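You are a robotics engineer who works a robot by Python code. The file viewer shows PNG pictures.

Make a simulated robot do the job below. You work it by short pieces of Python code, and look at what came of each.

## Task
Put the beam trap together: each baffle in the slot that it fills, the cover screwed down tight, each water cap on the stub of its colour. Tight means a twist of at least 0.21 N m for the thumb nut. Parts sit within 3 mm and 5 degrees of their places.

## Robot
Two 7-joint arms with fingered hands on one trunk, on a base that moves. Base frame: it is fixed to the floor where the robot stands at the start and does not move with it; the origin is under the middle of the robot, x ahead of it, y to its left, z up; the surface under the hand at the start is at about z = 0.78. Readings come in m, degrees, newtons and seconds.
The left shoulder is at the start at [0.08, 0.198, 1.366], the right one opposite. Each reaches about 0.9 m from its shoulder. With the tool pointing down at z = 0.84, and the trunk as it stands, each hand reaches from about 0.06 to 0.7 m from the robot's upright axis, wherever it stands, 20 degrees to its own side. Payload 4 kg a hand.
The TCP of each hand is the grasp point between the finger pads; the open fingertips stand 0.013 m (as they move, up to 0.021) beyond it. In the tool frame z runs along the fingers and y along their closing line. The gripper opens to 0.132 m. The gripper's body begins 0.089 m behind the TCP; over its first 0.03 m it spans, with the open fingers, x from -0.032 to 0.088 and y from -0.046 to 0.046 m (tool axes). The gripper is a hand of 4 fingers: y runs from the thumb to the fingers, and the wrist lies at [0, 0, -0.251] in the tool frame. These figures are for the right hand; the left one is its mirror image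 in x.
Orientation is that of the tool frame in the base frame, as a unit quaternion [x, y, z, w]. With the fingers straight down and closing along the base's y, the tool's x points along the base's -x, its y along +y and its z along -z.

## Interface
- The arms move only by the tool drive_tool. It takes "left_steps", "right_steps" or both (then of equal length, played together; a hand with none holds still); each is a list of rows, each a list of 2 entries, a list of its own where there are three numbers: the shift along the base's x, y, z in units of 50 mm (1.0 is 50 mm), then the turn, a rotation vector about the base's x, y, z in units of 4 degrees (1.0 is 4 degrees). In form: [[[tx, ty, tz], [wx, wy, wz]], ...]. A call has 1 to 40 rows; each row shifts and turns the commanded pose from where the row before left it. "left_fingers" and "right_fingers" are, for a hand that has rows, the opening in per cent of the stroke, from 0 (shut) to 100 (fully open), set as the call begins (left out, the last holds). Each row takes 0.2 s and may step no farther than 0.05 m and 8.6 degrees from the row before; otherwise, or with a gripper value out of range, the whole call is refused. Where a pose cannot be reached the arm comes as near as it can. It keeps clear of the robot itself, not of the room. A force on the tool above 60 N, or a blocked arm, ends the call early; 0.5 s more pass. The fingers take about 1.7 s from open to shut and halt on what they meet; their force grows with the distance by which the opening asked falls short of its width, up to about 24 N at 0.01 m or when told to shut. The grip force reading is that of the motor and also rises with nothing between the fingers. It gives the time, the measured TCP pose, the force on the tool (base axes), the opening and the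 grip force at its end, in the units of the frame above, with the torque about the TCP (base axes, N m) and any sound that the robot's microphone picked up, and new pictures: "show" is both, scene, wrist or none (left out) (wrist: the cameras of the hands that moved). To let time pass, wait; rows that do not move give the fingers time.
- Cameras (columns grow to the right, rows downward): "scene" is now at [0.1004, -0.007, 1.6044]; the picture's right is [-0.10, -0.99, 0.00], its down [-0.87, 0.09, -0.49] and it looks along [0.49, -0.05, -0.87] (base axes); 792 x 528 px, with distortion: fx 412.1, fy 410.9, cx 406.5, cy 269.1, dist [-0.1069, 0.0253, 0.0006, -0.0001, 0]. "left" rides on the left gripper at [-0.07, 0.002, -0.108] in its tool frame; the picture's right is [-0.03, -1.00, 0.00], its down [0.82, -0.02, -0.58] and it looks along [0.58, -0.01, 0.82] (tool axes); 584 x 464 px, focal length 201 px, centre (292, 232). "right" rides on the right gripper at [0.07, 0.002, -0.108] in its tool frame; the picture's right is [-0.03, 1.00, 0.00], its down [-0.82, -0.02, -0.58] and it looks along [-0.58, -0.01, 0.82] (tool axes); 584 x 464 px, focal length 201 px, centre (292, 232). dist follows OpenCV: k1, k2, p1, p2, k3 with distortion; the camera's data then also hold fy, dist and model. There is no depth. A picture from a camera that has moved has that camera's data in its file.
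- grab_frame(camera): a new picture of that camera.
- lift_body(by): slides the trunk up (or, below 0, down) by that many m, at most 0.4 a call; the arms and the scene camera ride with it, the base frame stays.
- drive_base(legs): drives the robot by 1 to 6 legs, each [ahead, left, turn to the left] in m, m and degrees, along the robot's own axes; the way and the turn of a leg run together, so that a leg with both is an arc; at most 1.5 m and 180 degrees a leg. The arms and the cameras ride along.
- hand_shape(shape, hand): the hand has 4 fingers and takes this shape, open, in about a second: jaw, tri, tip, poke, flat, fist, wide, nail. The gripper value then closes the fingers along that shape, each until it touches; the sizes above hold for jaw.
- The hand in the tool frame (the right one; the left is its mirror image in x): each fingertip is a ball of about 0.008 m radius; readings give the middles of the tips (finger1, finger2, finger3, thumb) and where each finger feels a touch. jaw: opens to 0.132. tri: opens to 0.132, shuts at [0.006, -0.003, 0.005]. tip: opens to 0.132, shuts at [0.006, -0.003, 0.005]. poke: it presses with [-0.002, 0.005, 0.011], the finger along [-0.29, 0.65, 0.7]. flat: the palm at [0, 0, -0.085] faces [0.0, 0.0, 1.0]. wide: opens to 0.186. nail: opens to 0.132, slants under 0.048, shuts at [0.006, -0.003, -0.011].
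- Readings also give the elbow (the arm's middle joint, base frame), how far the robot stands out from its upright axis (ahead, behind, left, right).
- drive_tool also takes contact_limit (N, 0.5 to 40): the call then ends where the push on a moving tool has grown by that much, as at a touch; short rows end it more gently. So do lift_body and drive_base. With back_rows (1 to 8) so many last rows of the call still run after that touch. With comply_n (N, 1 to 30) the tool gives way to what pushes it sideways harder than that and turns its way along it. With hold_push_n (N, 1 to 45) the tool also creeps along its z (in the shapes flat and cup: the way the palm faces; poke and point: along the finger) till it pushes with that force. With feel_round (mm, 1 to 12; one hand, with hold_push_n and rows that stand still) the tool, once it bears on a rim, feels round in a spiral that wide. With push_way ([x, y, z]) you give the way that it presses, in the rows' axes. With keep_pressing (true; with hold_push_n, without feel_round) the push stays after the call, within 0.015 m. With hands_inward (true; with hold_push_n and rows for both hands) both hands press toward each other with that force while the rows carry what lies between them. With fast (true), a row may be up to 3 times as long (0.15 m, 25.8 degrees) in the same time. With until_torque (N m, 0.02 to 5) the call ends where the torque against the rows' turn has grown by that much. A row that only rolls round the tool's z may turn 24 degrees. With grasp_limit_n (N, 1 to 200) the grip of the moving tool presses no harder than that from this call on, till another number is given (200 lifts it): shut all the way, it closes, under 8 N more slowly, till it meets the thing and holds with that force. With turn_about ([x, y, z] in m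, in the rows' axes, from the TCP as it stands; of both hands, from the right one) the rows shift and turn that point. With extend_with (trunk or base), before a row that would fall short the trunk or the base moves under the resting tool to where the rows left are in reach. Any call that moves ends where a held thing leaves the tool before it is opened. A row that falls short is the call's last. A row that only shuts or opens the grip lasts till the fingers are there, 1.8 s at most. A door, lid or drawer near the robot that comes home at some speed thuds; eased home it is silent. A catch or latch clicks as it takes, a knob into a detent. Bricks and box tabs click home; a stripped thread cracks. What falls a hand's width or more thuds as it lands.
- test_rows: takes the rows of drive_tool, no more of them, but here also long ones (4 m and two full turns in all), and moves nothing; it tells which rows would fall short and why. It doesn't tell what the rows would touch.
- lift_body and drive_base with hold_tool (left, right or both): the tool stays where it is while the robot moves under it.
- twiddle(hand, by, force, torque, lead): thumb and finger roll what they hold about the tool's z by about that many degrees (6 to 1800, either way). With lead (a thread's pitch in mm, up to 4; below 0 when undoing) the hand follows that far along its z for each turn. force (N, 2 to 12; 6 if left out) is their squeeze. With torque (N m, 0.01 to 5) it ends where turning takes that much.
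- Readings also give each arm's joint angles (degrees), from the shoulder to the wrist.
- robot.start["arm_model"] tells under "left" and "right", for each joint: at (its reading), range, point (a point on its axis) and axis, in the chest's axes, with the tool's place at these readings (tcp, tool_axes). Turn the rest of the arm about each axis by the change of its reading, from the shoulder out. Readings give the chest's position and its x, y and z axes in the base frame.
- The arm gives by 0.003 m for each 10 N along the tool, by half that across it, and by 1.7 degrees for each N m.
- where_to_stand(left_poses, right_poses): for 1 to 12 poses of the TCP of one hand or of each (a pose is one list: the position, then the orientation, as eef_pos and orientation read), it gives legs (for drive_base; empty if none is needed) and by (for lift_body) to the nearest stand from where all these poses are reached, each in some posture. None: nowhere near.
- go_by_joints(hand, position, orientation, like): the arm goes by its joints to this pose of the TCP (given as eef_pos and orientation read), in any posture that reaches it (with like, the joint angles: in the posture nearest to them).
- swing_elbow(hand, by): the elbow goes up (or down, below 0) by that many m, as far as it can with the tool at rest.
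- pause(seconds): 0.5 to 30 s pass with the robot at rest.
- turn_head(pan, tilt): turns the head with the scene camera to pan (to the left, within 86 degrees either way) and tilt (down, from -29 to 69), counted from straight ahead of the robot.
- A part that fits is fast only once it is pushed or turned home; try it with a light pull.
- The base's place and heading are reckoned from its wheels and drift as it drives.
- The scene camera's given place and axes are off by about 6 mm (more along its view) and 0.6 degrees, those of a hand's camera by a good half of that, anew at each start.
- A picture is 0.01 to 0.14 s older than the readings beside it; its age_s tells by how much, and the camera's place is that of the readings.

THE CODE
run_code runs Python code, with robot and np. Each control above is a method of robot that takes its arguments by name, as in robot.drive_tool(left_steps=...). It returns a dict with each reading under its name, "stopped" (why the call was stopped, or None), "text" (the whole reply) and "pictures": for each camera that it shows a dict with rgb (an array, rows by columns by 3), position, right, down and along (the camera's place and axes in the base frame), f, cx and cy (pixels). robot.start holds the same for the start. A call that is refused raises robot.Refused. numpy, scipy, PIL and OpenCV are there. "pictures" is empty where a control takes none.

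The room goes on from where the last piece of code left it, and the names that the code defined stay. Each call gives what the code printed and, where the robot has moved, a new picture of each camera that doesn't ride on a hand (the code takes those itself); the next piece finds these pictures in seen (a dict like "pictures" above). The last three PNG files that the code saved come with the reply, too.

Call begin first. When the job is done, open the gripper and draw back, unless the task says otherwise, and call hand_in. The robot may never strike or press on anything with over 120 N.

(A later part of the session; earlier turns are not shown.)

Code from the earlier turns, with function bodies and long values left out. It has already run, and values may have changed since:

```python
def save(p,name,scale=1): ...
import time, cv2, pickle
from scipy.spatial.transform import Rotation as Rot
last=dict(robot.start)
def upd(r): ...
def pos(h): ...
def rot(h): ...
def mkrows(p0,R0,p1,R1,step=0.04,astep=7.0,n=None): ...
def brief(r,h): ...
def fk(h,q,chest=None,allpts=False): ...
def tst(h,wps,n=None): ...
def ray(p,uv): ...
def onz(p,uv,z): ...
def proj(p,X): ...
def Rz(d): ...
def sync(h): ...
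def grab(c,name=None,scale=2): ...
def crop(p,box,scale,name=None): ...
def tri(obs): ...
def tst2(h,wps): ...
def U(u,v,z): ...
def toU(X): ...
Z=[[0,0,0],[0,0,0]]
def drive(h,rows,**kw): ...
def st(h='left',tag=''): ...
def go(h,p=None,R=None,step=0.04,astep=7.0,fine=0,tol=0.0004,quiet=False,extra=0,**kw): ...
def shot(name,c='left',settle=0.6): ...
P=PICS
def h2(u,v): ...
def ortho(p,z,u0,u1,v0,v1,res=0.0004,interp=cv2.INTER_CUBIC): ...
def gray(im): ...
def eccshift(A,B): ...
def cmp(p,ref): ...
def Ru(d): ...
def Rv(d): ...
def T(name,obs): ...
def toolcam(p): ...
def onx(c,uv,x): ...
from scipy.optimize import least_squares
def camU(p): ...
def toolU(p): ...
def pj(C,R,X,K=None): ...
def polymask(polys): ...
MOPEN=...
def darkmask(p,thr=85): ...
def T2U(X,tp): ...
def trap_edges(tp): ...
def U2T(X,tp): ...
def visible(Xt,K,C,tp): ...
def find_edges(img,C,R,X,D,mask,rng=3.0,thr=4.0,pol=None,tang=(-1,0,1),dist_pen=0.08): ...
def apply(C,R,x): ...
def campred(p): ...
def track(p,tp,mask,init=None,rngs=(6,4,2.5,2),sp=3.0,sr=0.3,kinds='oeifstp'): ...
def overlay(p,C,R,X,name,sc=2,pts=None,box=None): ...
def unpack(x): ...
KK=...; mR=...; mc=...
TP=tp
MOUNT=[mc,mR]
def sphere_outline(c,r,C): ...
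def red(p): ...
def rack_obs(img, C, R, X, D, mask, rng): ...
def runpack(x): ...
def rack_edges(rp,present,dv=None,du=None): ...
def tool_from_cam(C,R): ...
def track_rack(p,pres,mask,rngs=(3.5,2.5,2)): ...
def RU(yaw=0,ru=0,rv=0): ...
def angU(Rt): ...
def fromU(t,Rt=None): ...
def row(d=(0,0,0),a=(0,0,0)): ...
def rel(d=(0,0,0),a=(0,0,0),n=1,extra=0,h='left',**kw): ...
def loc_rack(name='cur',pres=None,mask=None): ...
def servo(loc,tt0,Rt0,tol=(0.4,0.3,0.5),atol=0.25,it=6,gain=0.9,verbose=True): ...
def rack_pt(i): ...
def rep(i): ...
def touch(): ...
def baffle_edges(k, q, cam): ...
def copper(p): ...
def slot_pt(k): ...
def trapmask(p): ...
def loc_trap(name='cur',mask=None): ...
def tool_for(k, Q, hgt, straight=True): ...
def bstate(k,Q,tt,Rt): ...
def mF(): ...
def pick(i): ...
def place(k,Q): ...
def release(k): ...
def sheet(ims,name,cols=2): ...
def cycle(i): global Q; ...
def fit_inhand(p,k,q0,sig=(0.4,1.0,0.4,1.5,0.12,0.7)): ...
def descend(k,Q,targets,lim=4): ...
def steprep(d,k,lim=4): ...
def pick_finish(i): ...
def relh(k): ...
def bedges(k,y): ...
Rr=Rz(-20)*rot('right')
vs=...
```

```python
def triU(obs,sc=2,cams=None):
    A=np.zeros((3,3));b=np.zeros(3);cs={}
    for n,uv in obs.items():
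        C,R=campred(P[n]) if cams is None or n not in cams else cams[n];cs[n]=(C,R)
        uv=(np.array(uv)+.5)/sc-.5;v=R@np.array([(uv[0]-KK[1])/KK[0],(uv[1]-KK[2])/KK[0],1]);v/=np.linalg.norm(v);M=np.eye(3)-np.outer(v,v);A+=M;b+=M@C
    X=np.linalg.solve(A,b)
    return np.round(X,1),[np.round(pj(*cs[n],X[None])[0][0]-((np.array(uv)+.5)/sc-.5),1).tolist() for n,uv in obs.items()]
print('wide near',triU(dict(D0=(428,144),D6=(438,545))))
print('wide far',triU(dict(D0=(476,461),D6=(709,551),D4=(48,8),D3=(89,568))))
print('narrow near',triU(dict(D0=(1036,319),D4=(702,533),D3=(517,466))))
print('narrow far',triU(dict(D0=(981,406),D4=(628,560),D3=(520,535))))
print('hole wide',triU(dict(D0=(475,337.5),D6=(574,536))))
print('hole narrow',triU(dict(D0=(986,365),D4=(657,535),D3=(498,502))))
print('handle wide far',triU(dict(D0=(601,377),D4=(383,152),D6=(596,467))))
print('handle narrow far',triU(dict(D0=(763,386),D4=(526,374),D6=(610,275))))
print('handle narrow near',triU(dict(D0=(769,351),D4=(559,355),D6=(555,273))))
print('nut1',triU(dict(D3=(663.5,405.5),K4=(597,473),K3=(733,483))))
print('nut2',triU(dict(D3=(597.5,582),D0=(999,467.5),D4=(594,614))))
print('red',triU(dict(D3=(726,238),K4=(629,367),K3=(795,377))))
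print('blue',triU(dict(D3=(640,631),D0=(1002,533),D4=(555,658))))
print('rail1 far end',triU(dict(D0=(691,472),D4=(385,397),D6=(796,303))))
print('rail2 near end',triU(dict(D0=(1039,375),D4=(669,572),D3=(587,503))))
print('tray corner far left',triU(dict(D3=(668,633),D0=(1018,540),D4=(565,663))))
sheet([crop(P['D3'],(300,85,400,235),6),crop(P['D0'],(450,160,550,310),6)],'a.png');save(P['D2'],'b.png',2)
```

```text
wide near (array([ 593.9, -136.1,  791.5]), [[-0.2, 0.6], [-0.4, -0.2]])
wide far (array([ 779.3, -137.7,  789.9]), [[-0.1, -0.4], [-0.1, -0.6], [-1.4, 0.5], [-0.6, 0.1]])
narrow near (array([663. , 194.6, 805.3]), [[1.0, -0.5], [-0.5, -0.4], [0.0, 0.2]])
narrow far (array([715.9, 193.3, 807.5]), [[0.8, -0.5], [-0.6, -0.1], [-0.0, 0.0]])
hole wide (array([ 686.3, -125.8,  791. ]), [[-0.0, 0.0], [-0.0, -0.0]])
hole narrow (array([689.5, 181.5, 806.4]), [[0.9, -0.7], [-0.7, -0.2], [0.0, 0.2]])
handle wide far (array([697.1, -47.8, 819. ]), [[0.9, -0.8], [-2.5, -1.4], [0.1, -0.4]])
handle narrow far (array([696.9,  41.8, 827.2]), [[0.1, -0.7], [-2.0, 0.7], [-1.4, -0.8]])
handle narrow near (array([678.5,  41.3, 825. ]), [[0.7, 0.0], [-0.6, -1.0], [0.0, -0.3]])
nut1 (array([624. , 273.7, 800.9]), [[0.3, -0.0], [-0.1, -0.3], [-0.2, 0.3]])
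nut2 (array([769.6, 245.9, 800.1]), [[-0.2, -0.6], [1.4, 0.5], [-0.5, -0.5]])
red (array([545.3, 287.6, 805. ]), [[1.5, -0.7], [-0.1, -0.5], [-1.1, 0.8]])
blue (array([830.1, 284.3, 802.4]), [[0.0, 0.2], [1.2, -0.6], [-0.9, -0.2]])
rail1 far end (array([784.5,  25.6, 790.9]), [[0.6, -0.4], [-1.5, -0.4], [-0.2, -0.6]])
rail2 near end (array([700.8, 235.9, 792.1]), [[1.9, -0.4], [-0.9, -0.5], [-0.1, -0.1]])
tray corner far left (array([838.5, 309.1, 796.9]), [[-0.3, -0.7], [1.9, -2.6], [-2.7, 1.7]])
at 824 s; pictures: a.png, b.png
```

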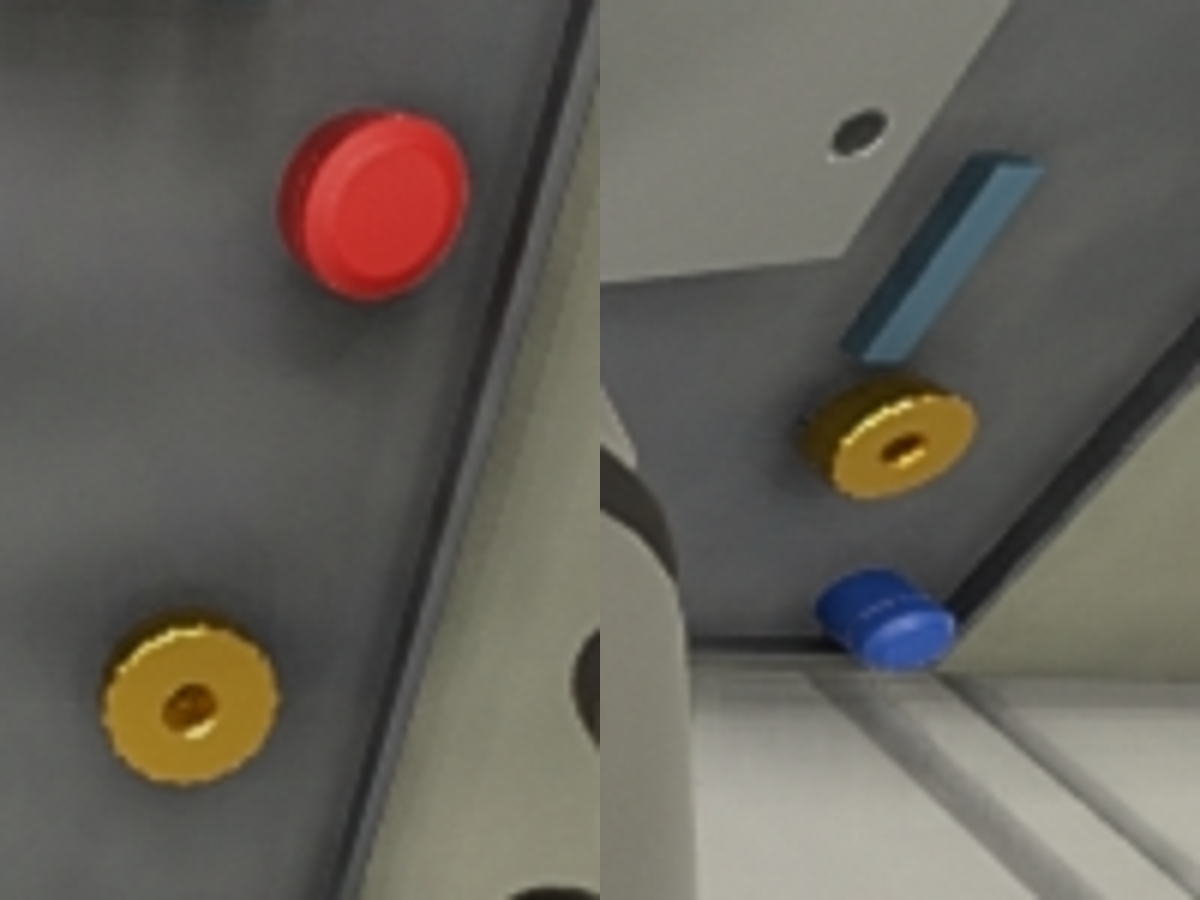

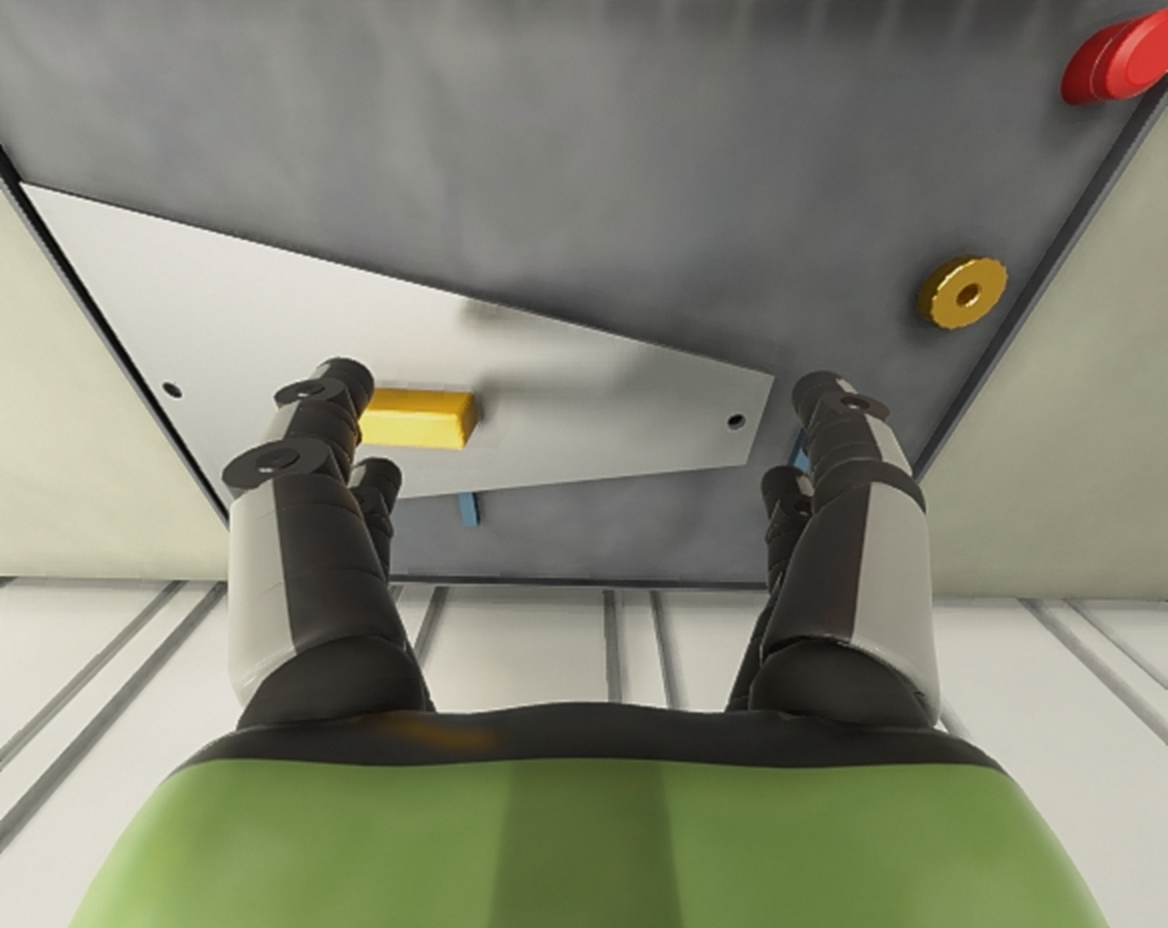

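```python
CP=dict(Lo=166.,w0=60.,s=0.2,hb=154.,hr=4.)
def cover_model(cp):
    wo=lambda b:cp['w0']-cp['s']*b;Lo=cp['Lo'];X=[];D=[];K=[]
    def seg(a,b,n,k):
        a=np.array(a,float);b=np.array(b,float)
        for t in (np.arange(n)+.5)/n: X.append(a+t*(b-a));D.append((b-a)/np.linalg.norm(b-a));K.append(k)
    seg((wo(-Lo),-Lo,0),(wo(Lo),Lo,0),80,'l');seg((wo(Lo),Lo,0),(-wo(Lo),Lo,0),14,'n')
    seg((-wo(Lo),Lo,0),(-wo(-Lo),-Lo,0),80,'l');seg((-wo(-Lo),-Lo,0),(wo(-Lo),-Lo,0),40,'w')
    for s in(1,-1):
        for a in np.linspace(0,2*np.pi,12,endpoint=False):
            X.append((cp['hr']*np.cos(a),s*cp['hb']+cp['hr']*np.sin(a),0));D.append((np.sin(a),-np.cos(a),0));K.append('h')
    return np.array(X),np.array(D),np.array(K)
def yellowmask(p):
    im=np.asarray(p['rgb']).astype(np.float32);return cv2.dilate(((im[...,0]-im[...,2])>60).astype(np.uint8),np.ones((5,5),np.uint8))
dn=['D0','D1','D2','D4','D5','D6','D3']
dtools={n:toolU(P[n]) for n in dn}
def cunpack(x):
    o=x[:3];R=Rot.from_rotvec(x[3:6],degrees=True).as_matrix();cp=dict(zip(['Lo','w0','s','hb','hr'],x[6:11]));cams={}
    for i,n in enumerate(dn):
        t,Rt=apply(*dtools[n],x[11+6*i:17+6*i]);cams[n]=(t+Rt@MOUNT[0],Rt@MOUNT[1])
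    return o,R,cp,cams
xc=np.r_[688,28,798.7,2.8,0,-0.55,166,60,0.2,154,4,np.zeros(6*len(dn))]
for rng in(4,3,2,2):
    o,R,cp,cams=cunpack(xc);X,D,K=cover_model(cp);obs={}
    for n in dn:
        m,nn,ok,g=find_edges(gray(P[n]['rgb']),*cams[n],X@R.T+o,D@R.T,MOPEN|yellowmask(P[n]),rng,thr=5,tang=(-.5,0,.5));obs[n]=(m,nn,ok)
    def f(x,raw=False):
        o,R,cp,cams=cunpack(x);X=cover_model(cp)[0]@R.T+o
        r=np.concatenate([((pj(*cams[n],X[obs[n][2]])[0]-obs[n][0][obs[n][2]])*obs[n][1][obs[n][2]]).sum(1) for n in dn])
        if raw: return r
        sc=0.3;r=np.sign(r)*sc*np.sqrt(np.log1p((r/sc)**2));d=x[11:].reshape(-1,6)
        return np.r_[r/0.6,(d[:,:3]/0.5).ravel(),(d[:,3:]/0.06).ravel()]
    xc=least_squares(f,xc,x_scale='jac',max_nfev=15).x
    print(np.median(abs(f(xc,True))),np.round(xc[:11],2))
o,R,cp,cams=cunpack(xc);CO,CR,CP=o,R,cp
H=np.array([[a,b,z] for a in(-9.5,9.5) for b in np.linspace(-75.5,14.5,10) for z in(0,26)])
X=np.vstack([cover_model(cp)[0],H])@R.T+o
overlay(P['D1'],*cams['D1'],X,'a.png',3,box=(180,20,584,300));overlay(P['D4'],*cams['D4'],X,'b.png',3,box=(100,0,400,300));
```

```text
0.07111828810237023 [687.64  27.84 797.95   2.88  -0.17  -0.65 166.27  60.04   0.2  153.92   4.32]
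0.06865440436845875 [687.64  27.86 797.96   2.88  -0.15  -0.65 166.26  60.04   0.2  153.88   4.37]
0.06897726949944069 [687.64  27.85 797.96   2.88  -0.15  -0.65 166.26  60.04   0.2  153.88   4.37]
0.06906312626203759 [687.64  27.85 797.96   2.88  -0.15  -0.65 166.26  60.04   0.2  153.88   4.37]
at 824 s; pictures: a.png, b.png
```

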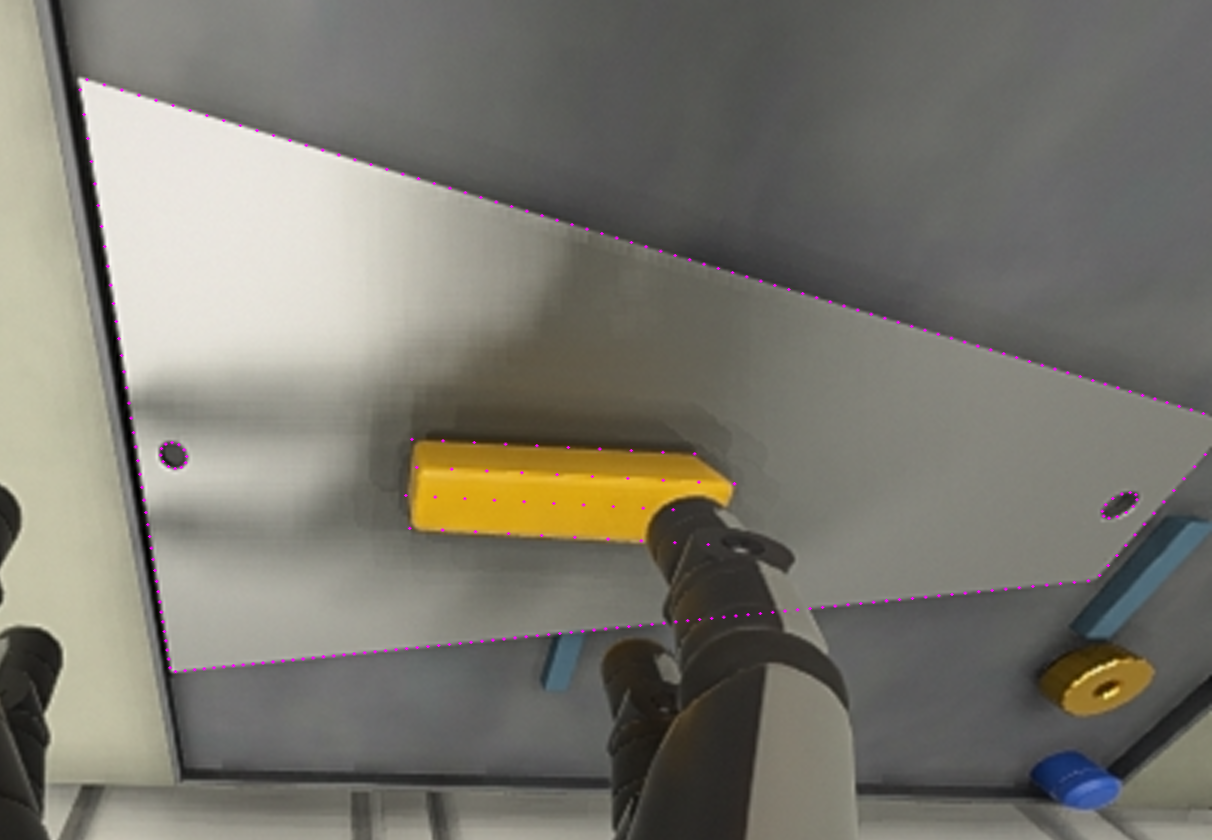

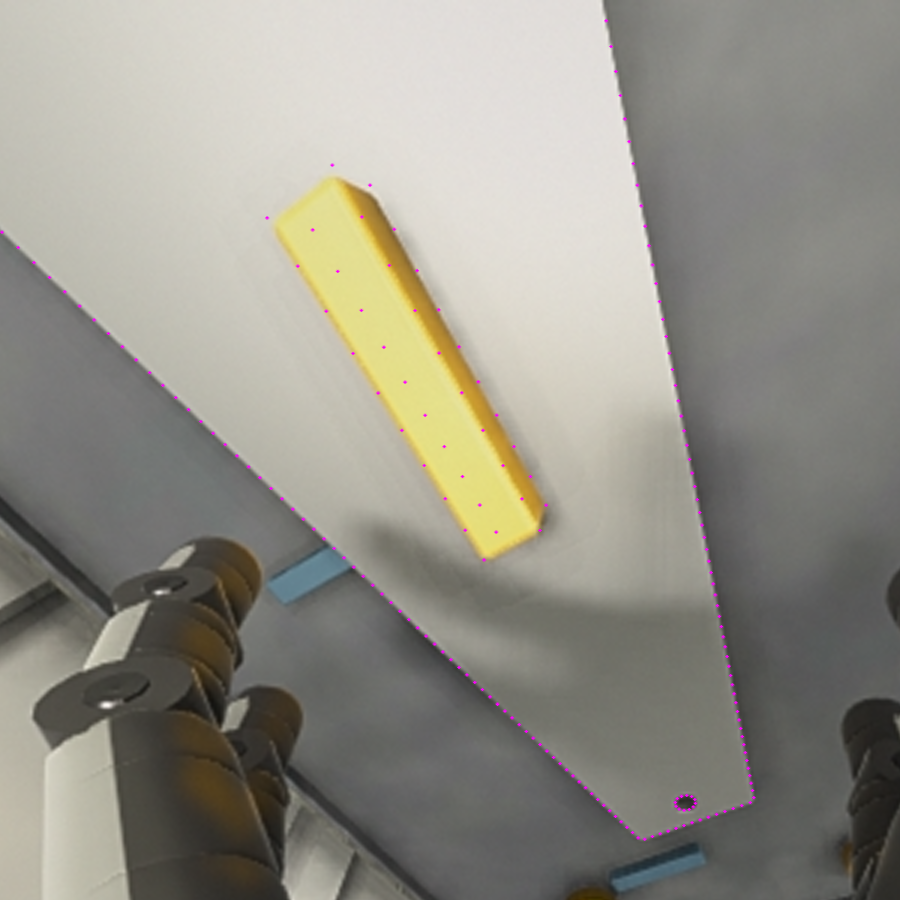

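```python
HANDREG=polymask([[(215,720),(210,455),(265,380),(320,345),(850,345),(905,400),(945,488),(955,720)]])
PALM=polymask([[(0,928),(160,770),(225,692),(950,692),(1168,928)],[(215,720),(215,455),(400,455),(440,720)],[(740,720),(770,455),(940,455),(950,720)]])
def handmask(p,thr=75):
    im=np.asarray(p['rgb']).astype(np.float32);m=(im.max(2)<thr).astype(np.uint8)&HANDREG
    m=cv2.morphologyEx(m,cv2.MORPH_OPEN,np.ones((7,7),np.uint8))
    return cv2.dilate(m,np.ones((9,9),np.uint8))|PALM
def track_cover(p,o,R,C0,R0,sp,sr,rngs=(4,2.5,2),kinds='lnwh'):
    X,D,K=cover_model(CP);X=X@R.T+o;D=D@R.T;img=gray(p['rgb']);mask=handmask(p)|yellowmask(p);x=np.zeros(6)
    for rng in rngs:
        m,n,ok,g=find_edges(img,*apply(C0,R0,x),X,D,mask,rng,thr=4,tang=(-.5,0,.5));ok&=np.isin(K,list(kinds))
        def f(x):
            r=((pj(*apply(C0,R0,x),X[ok])[0]-m[ok])*n[ok]).sum(1);sc=rng/7;r=np.sign(r)*sc*np.sqrt(np.log1p((r/sc)**2))
            return np.r_[r/0.6,x[:3]/sp,x[3:]/sr]
        x=least_squares(f,x).x
    C,Rc=apply(C0,R0,x);r=((pj(C,Rc,X[ok])[0]-m[ok])*n[ok]).sum(1)
    return dict(x=x,C=C,R=Rc,m=m,n=n,ok=ok,res=np.median(abs(r)),N=ok.sum(),X=X)
def loc_cover():
    p=shot('cur');t=track_cover(p,CO,CR,*campred(p),0.55,0.06);p['trk']=t;return (*tool_from_cam(t['C'],t['R']),t)
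Rg=CR@RU(-90)
def cov_pt(z): return CO+CR@[0,-30.4,z]
drive('left',[Z],fingers=30)
go('left',*fromU(cov_pt(48),Rg),step=0.01)
tt,Rt=servo(loc_cover,cov_pt(45),Rg,tol=(0.7,0.8,1.5))
for hz in(28,15.8):
    e=cov_pt(hz)-tt;r=rel(e,n=5,contact_limit=3);tt,Rt,t=loc_cover();print(np.round(CR.T@(tt-CO),2),np.round(Rot.from_matrix(Rt@Rg.T).as_rotvec(degrees=True),2),np.round(mF(),1),r['stopped'])
    if r['stopped']: break
t=P['cur']['trk'];overlay(P['cur'],t['C'],t['R'],t['X'][t['ok']],'a.png',2);print(last['left_joint angles'])
```

```text
left t 827.1 uvz [686.2  -6.3 844.6] rot [  2.28   2.2  -90.82] F [ 0.9 -1.4 -0.7] M [-0.01  0.02 -0.02] gap 0.0393 gf 0.0 stop None
  servo 0 e [ 0.06  1.56 -1.88] ea [-0.01 -0.05  0.1 ] x [ 0.1  0.5 -1.1] res 0.08 98
  servo 1 e [ 0.34  0.33 -0.3 ] ea [-0.   -0.05  0.15] x [0.2 0.5 0. ] res 0.07 98
[ -0.91 -31.11  28.26] [ 0.04  0.   -0.14] [-0.1  0.1  0.2] None
[  1.8  -29.71  15.71] [-0.02  0.03 -0.11] [-0.2 -0.2 -0.1] None
[16.2, 44.8, 2.1, 38.2, 146.0, 101.4, -47.9]
at 833 s; pictures: scene, a.png
```

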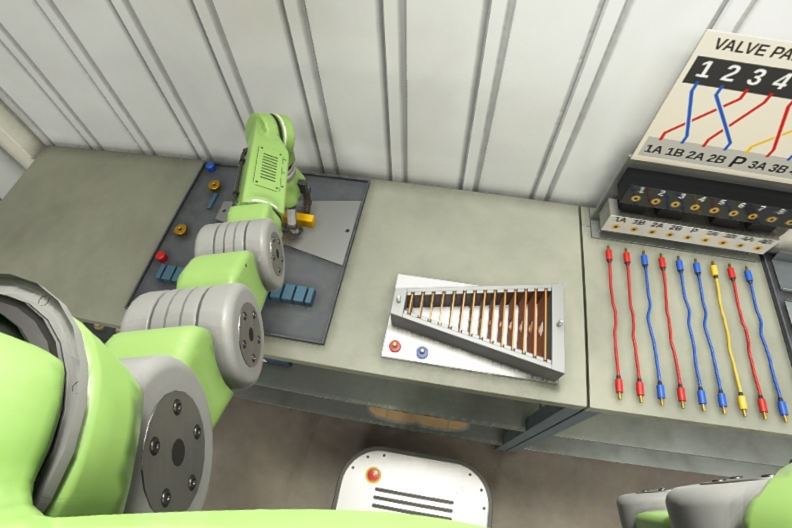

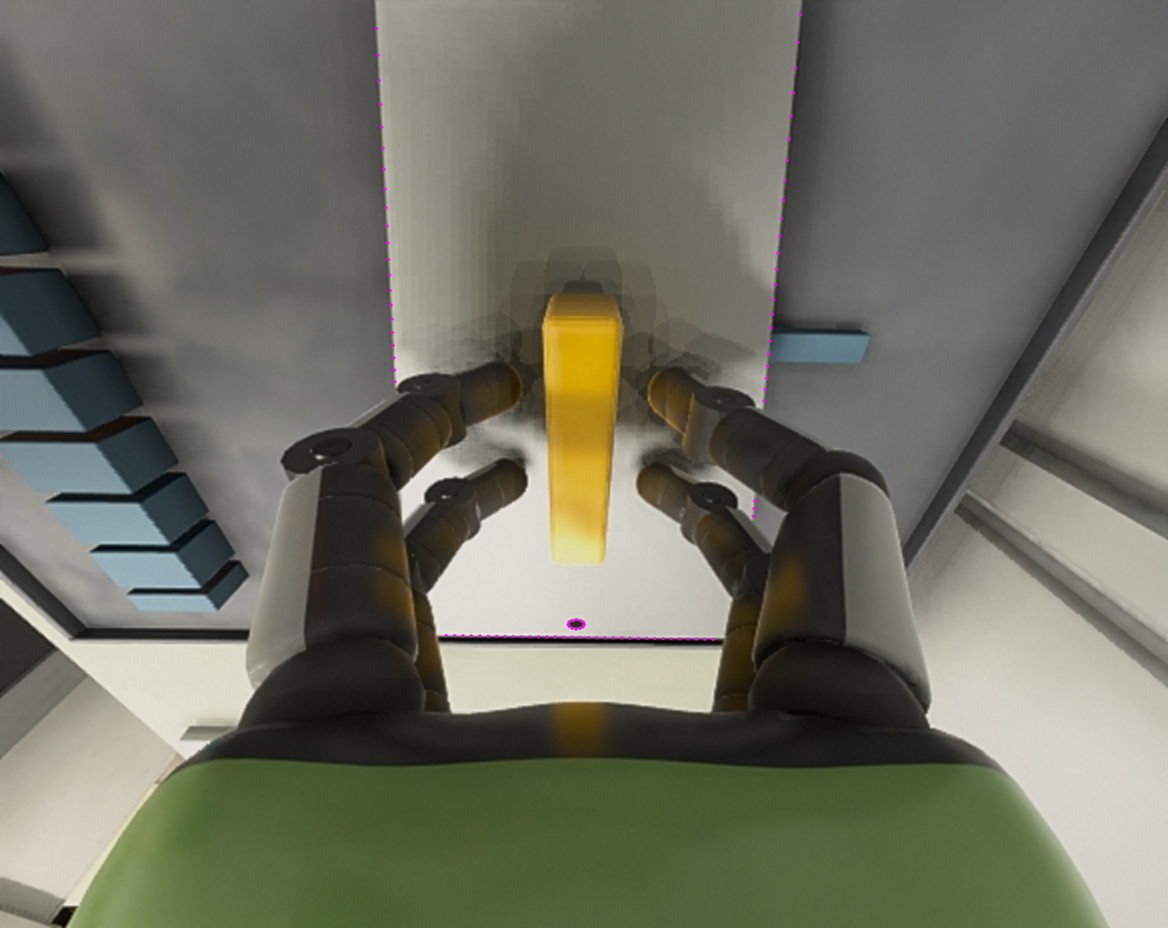

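```python
rel((-1.3,-0.4,0));rel(extra=3,fingers=0);st()
tt,Rt,t=loc_cover();print(np.round(CR.T@(tt-CO),2),np.round(mF(),1),touch())
# cover pose in the tool frame
Ho=Rt.T@(CO-tt);HR=Rt.T@CR
def cover_inhand(p,Ho,HR):
    t=track_cover(p,Ho,HR,mc,mR,3.0,1.5,rngs=(6,4,2.5,2))
    # apparent camera pose -> cover pose in tool
    Rr=mR@t['R'].T;o=mc+Rr@(Ho-t['C']);return o,Rr@HR,t
HR0=RU(-90).T
def hrep(Ho,HR,t): print('  grasp pt in cover',np.round(-HR.T@Ho,2),'cover tilt vs tool (a,b,z axes)',np.round(Rot.from_matrix(HR0.T@HR).as_rotvec(degrees=True),2),'res',round(t['res'],2),t['N'],'F',np.round(mF(),2),'M',np.round(toU(last['left_moment']),2))
for dz in(5,10,15):
    rel((0,0.3,dz),n=5,extra=1);p=shot('cur');Ho,HR,t=cover_inhand(p,Ho,HR);hrep(Ho,HR,t)
overlay(p,t['C'],t['R'],t['X'][t['ok']],'a.png',2);
```

```text
left t 836.0 uvz [687.   -3.5 812. ] rot [  2.42   2.31 -90.82] F [-0.1 -1.1 -0.8] M [0.03 0.03 0.  ] gap 0.0154 gf 24.2 stop None
[  0.83 -30.81  14.78] [ 0.6 -0.9 -0.1] [[-0.0176, 0.0102, 0.0047], [0.0175, 0.01, 0.0041], [0.0181, -0.0095, 0.0051], [-0.0179, -0.0105, 0.0055]]
  grasp pt in cover [  0.92 -30.39  14.94] cover tilt vs tool (a,b,z axes) [-0.02  0.01 -0.13] res 0.07 86 F [ 0.3  -0.19 -5.39] M [0.03 0.   0.02]
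  grasp pt in cover [  1.1  -30.3   14.99] cover tilt vs tool (a,b,z axes) [ 0.02 -0.26 -0.14] res 0.07 77 F [ 0.57  0.3  -5.5 ] M [ 0.01 -0.02 -0.04]
  grasp pt in cover [  1.17 -30.18  15.03] cover tilt vs tool (a,b,z axes) [ 0.03 -0.37 -0.14] res 0.07 77 F [-0.45  0.3  -5.54] M [ 0.02  0.02 -0.03]
at 843 s; pictures: scene, a.png
```

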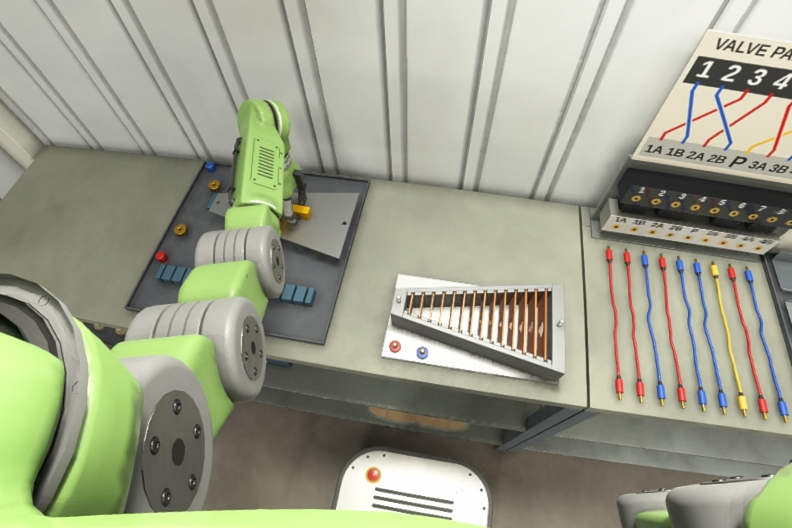

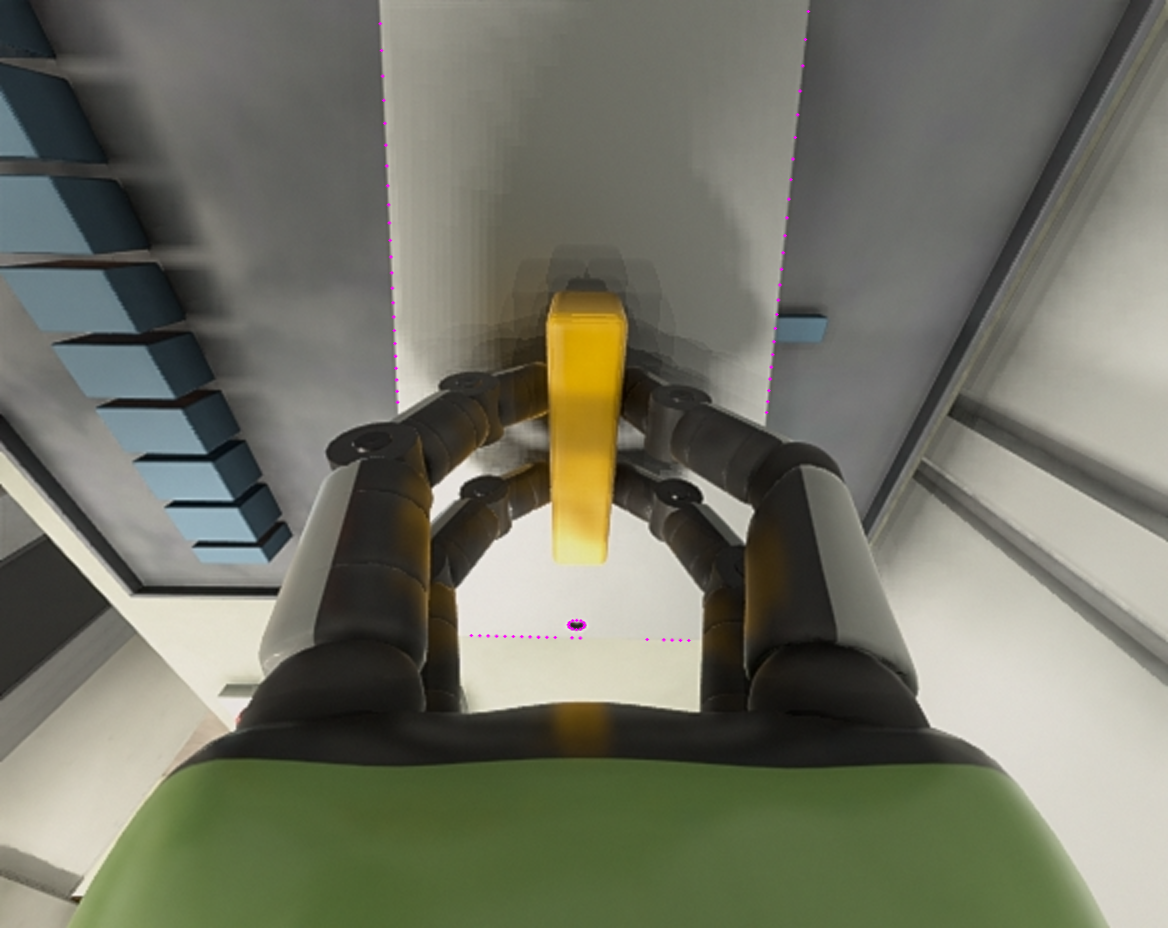

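```python
RT=Rot.from_euler('z',TP['yaw'],degrees=True).as_matrix();OT=np.array([TP['u'],TP['v'],TP['z']])
def tool_for_cover(hgt,Ho,HR,da=0,db=0):
    Rt=RT@HR.T;return OT+RT@[da,db,hgt]-Rt@Ho,Rt
t0,R0=tool_for_cover(48,Ho,HR)
go('left',*fromU([685,-5,t0[2]],R0),step=0.008,astep=1)
p=shot('cur');Ho,HR,t=cover_inhand(p,Ho,HR);hrep(Ho,HR,t)
go('left',*fromU(*tool_for_cover(48,Ho,HR)),step=0.0125)
p=shot('cur');Ho,HR,t=cover_inhand(p,Ho,HR);hrep(Ho,HR,t);print(last['left_joint angles'])
X=trap_edges(TP)[0];overlay(p,*campred(p),X,'a.png',2);
```

```text
left t 845.2 uvz [686.2  -6.9 918.4] rot [ -0.51   0.05 -90.35] F [ 0.1 -0.2 -5.4] M [ 0.03 -0.03 -0.02] gap 0.0154 gf 24.2 stop None
  grasp pt in cover [  1.2  -29.89  15.09] cover tilt vs tool (a,b,z axes) [ 0.12 -0.4  -0.06] res 0.07 74 F [ 0.06 -0.21 -5.56] M [ 0.01 -0.    0.03]
   >> heard: thud
   >> stopped in row 7 (left hand): the held thing left the tool; the commanded pose is now the measured one
 left t 847.5 uvz [661.5 -63.3 919.2] rot [  0.13  -0.01 -90.35] F [ 0.1 -0.1 -0.3] M [ 0.02 -0.05  0.  ] gap 0.0001 gf 1.9 stop stopped in row 7 (left hand): the held thing left the tool; the commanded pose is now the measured one
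  grasp pt in cover [  1.17 -30.4   15.53] cover tilt vs tool (a,b,z axes) [ 0.34 -0.42 -0.08] res 0.01 1 F [-0.15 -0.07  0.01] M [-0.01  0.   -0.01]
[12.0, 25.7, 26.7, 56.8, 125.9, 140.2, -66.2]
at 848 s; pictures: scene, a.png
```

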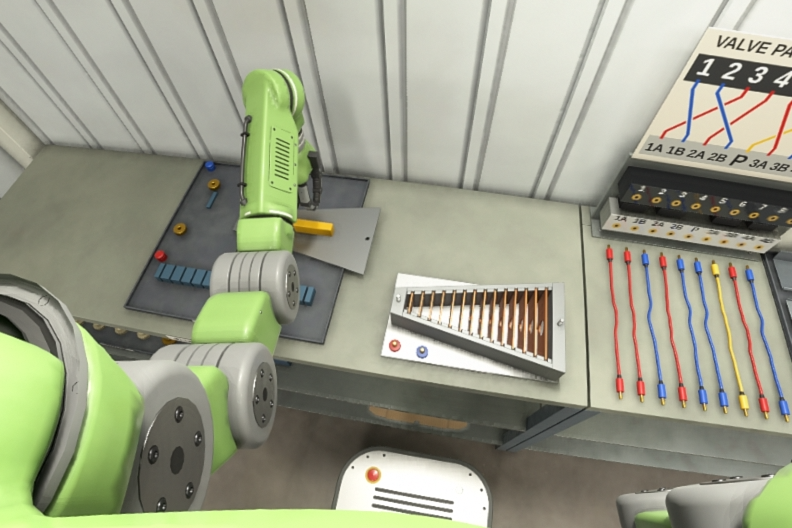

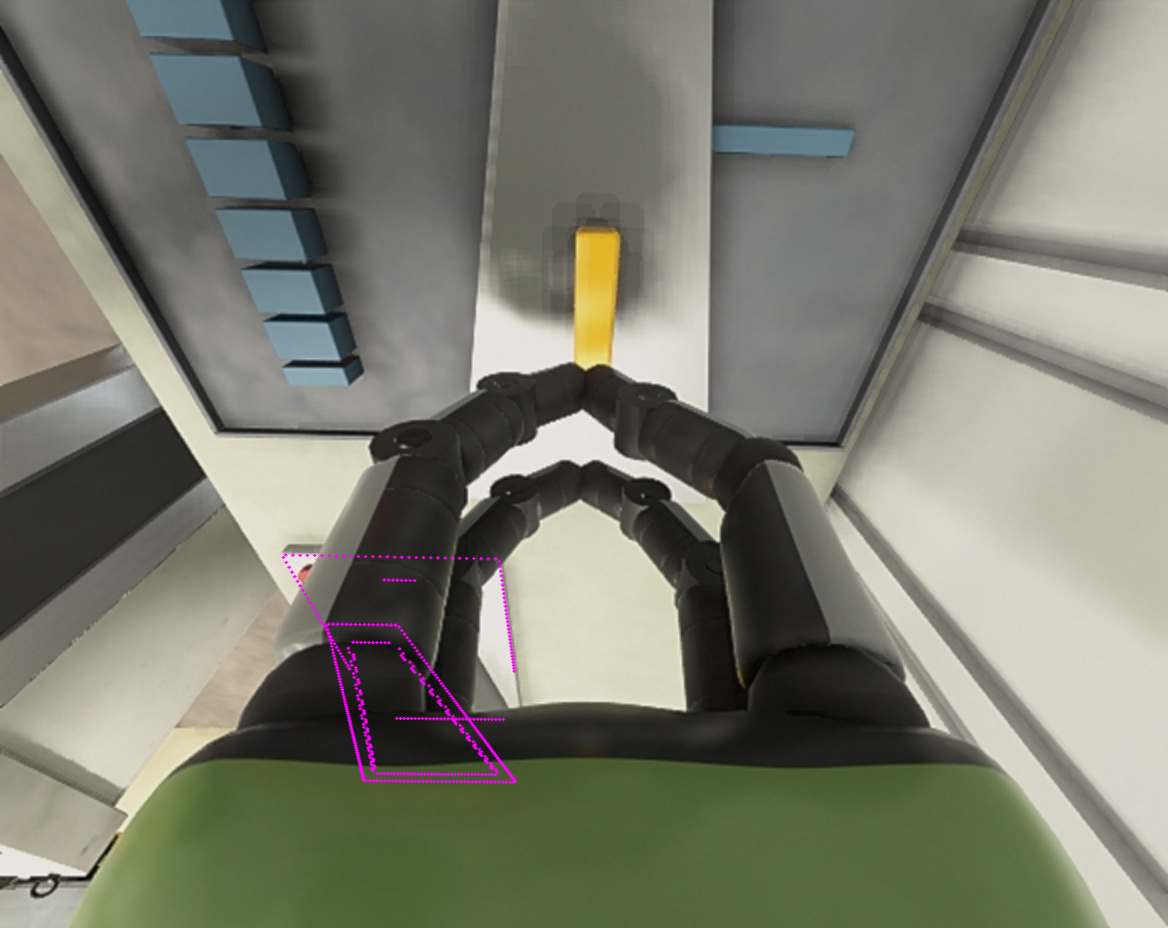

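```python
for i in range(3):
    r=upd(robot.pause(seconds=0.5));print(r['t'],r['left_gripper_force'],r['left_finger_gap'],r['left_fingertips'],r.get('left_touch'),r['chest position'])
print(r['text'])
crop(shot('S9','scene'),(100,130,420,360),4,'a.png')
```

```text
848.6 24.0 0.0001 [[-0.0186, 0.005, 0.0054], [0.0173, 0.0052, 0.0052], [0.0179, -0.004, 0.0052], [-0.018, -0.004, 0.0049]] None [0.1368, -0.3482, 1.3313]
849.2 24.5 0.0001 [[-0.0186, 0.005, 0.0054], [0.0173, 0.0052, 0.0052], [0.0179, -0.004, 0.0052], [-0.018, -0.004, 0.0049]] None [0.1368, -0.3482, 1.3313]
849.7 24.2 0.0001 [[-0.0186, 0.005, 0.0054], [0.0173, 0.0052, 0.0052], [0.0179, -0.004, 0.0052], [-0.018, -0.004, 0.0049]] None [0.1368, -0.3481, 1.3313]
t: 849.7
left_eef_pos: [0.6584, 0.0737, 0.9197]
left_orientation: [0.774, -0.633, 0.0, -0.001]
left_wrist_force: [-0.7, 0.5, 1.2]
left_mean force: [0.1, -0.12, 0.28]
left_moment: [0.01, 0.0, -0.01]
left_finger_gap: 0.0001
left_gripper_force: 24.2
left_shape: jaw
left_fingertips: [[-0.0186, 0.005, 0.0054], [0.0173, 0.0052, 0.0052], [0.0179, -0.004, 0.0052], [-0.018, -0.004, 0.0049]]
left_joint angles: [12.0, 25.7, 26.8, 56.8, 125.9, 140.2, -66.2]
left_elbow: [0.3828, -0.0491, 1.1029]
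right_eef_pos: [0.4477, -0.9553, 0.9063]
right_orientation: [0.073, 0.997, 0.001, 0.0]
right_wrist_force: [0.0, 0.0, -0.4]
right_mean force: [0.41, 0.18, -0.01]
right_moment: [0.0, -0.02, 0.01]
right_finger_gap: 0.1321
right_gripper_force: 0.1
right_shape: jaw
right_fingertips: [[0.0181, 0.0737, 0.005], [-0.0183, 0.0733, 0.0052], [-0.0179, -0.0743, 0.0054], [0.0175, -0.074, 0.0042]]
right_joint angles: [77.4, 12.8, 30.3, 70.6, 118.1, 150.4, -29.4]
right_elbow: [0.3239, -0.6851, 1.065]
trunk travel left (down, up): [-0.741, 0.099]
robot x, y, heading: [0.1334, -0.3494, 11.6]
stands out: [0.657, 0.275, 0.401, 0.746]
chest position: [0.1368, -0.3481, 1.3313]
chest axes: [[0.9798, 0.1998, -0.002], [-0.1998, 0.9798, 0.001], [0.0021, -0.0005, 1.0]]
head pan, tilt: [10.0, 59.9]
at 850 s; pictures: scene, a.png
```

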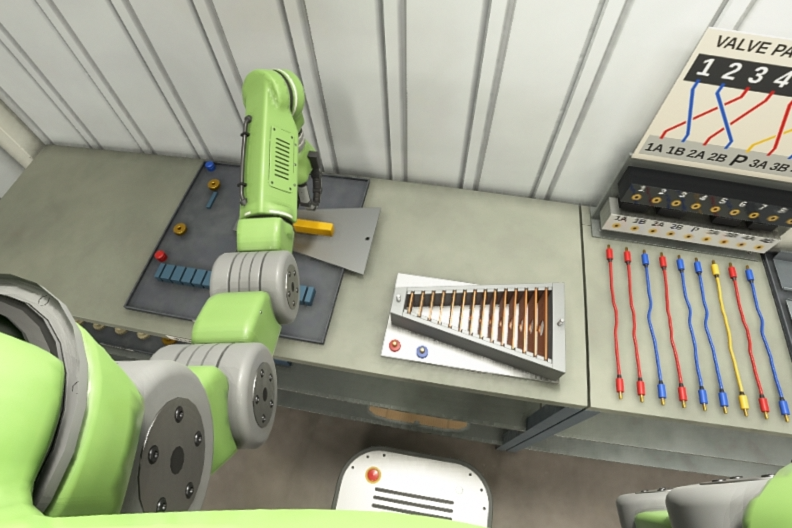

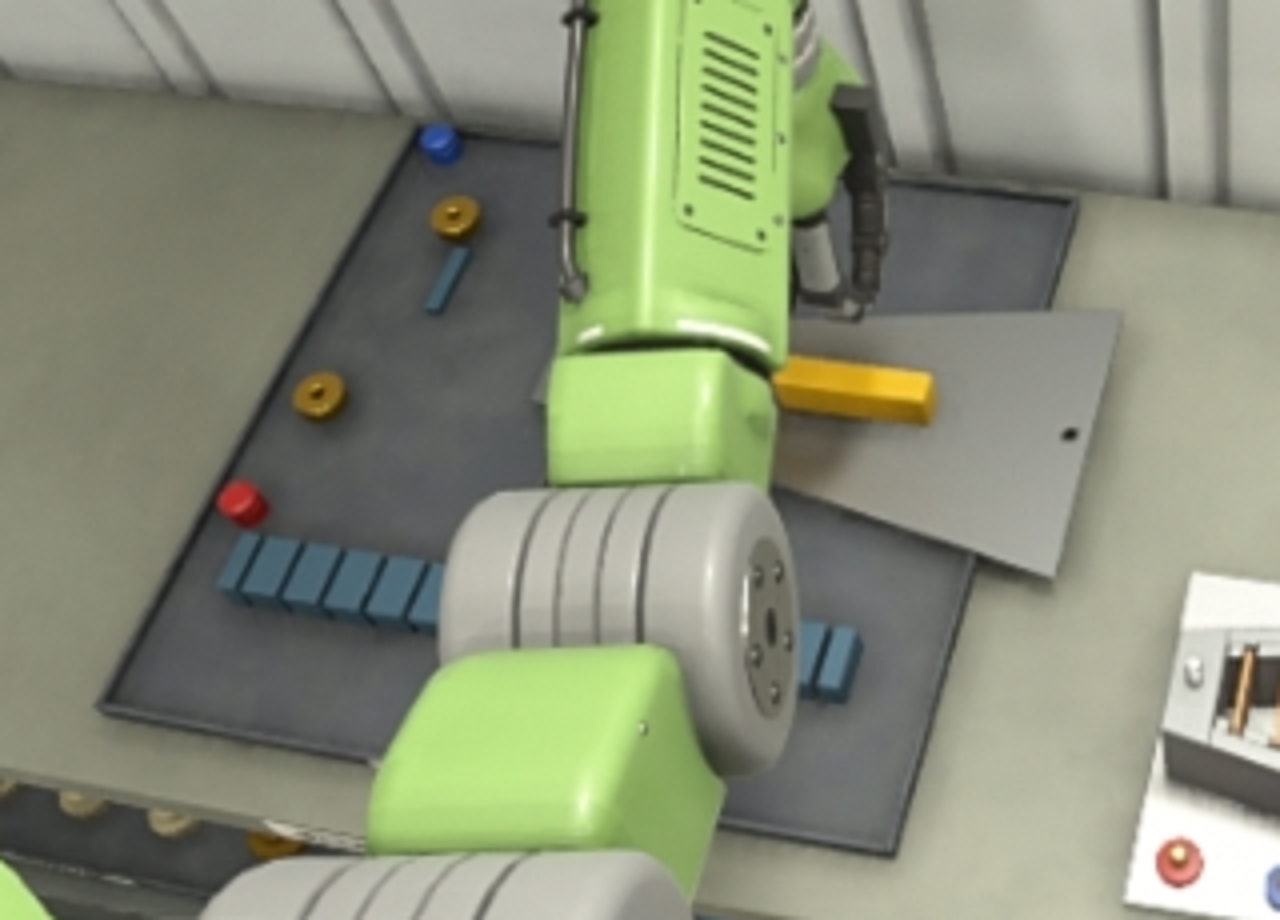

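```python
drive('left',[Z],fingers=100)
dn=['E0','E1','E2']
for n,v in zip(dn,[([665,-55,900],RU(-90)),([670,-60,890],RU(-40)),([680,-50,890],RU(0))]):
    go('left',*fromU(*v));shot(n)
save(P['E0'],'a.png',1.5);save(P['E2'],'b.png',1.5)
```

```text
left t 853.0 uvz [665.2 -56.4 898.4] rot [ -0.42  -0.34 -89.62] F [ 0.4 -0.5  0.6] M [-0.02  0.05 -0.01] gap 0.1312 gf 0.0 stop None
 left t 855.6 uvz [668.1 -57.8 890.7] rot [  0.61   0.17 -40.29] F [ 1.  -0.1 -0.2] M [-0.   -0.02 -0.01] gap 0.1312 gf 0.0 stop None
 left t 857.7 uvz [681.5 -50.6 891.5] rot [-0.1   0.13 -0.09] F [-0.3  0.4  0.3] M [ 0.    0.01 -0.05] gap 0.1312 gf 0.2 stop None
at 858 s; pictures: scene, a.png, b.png
```

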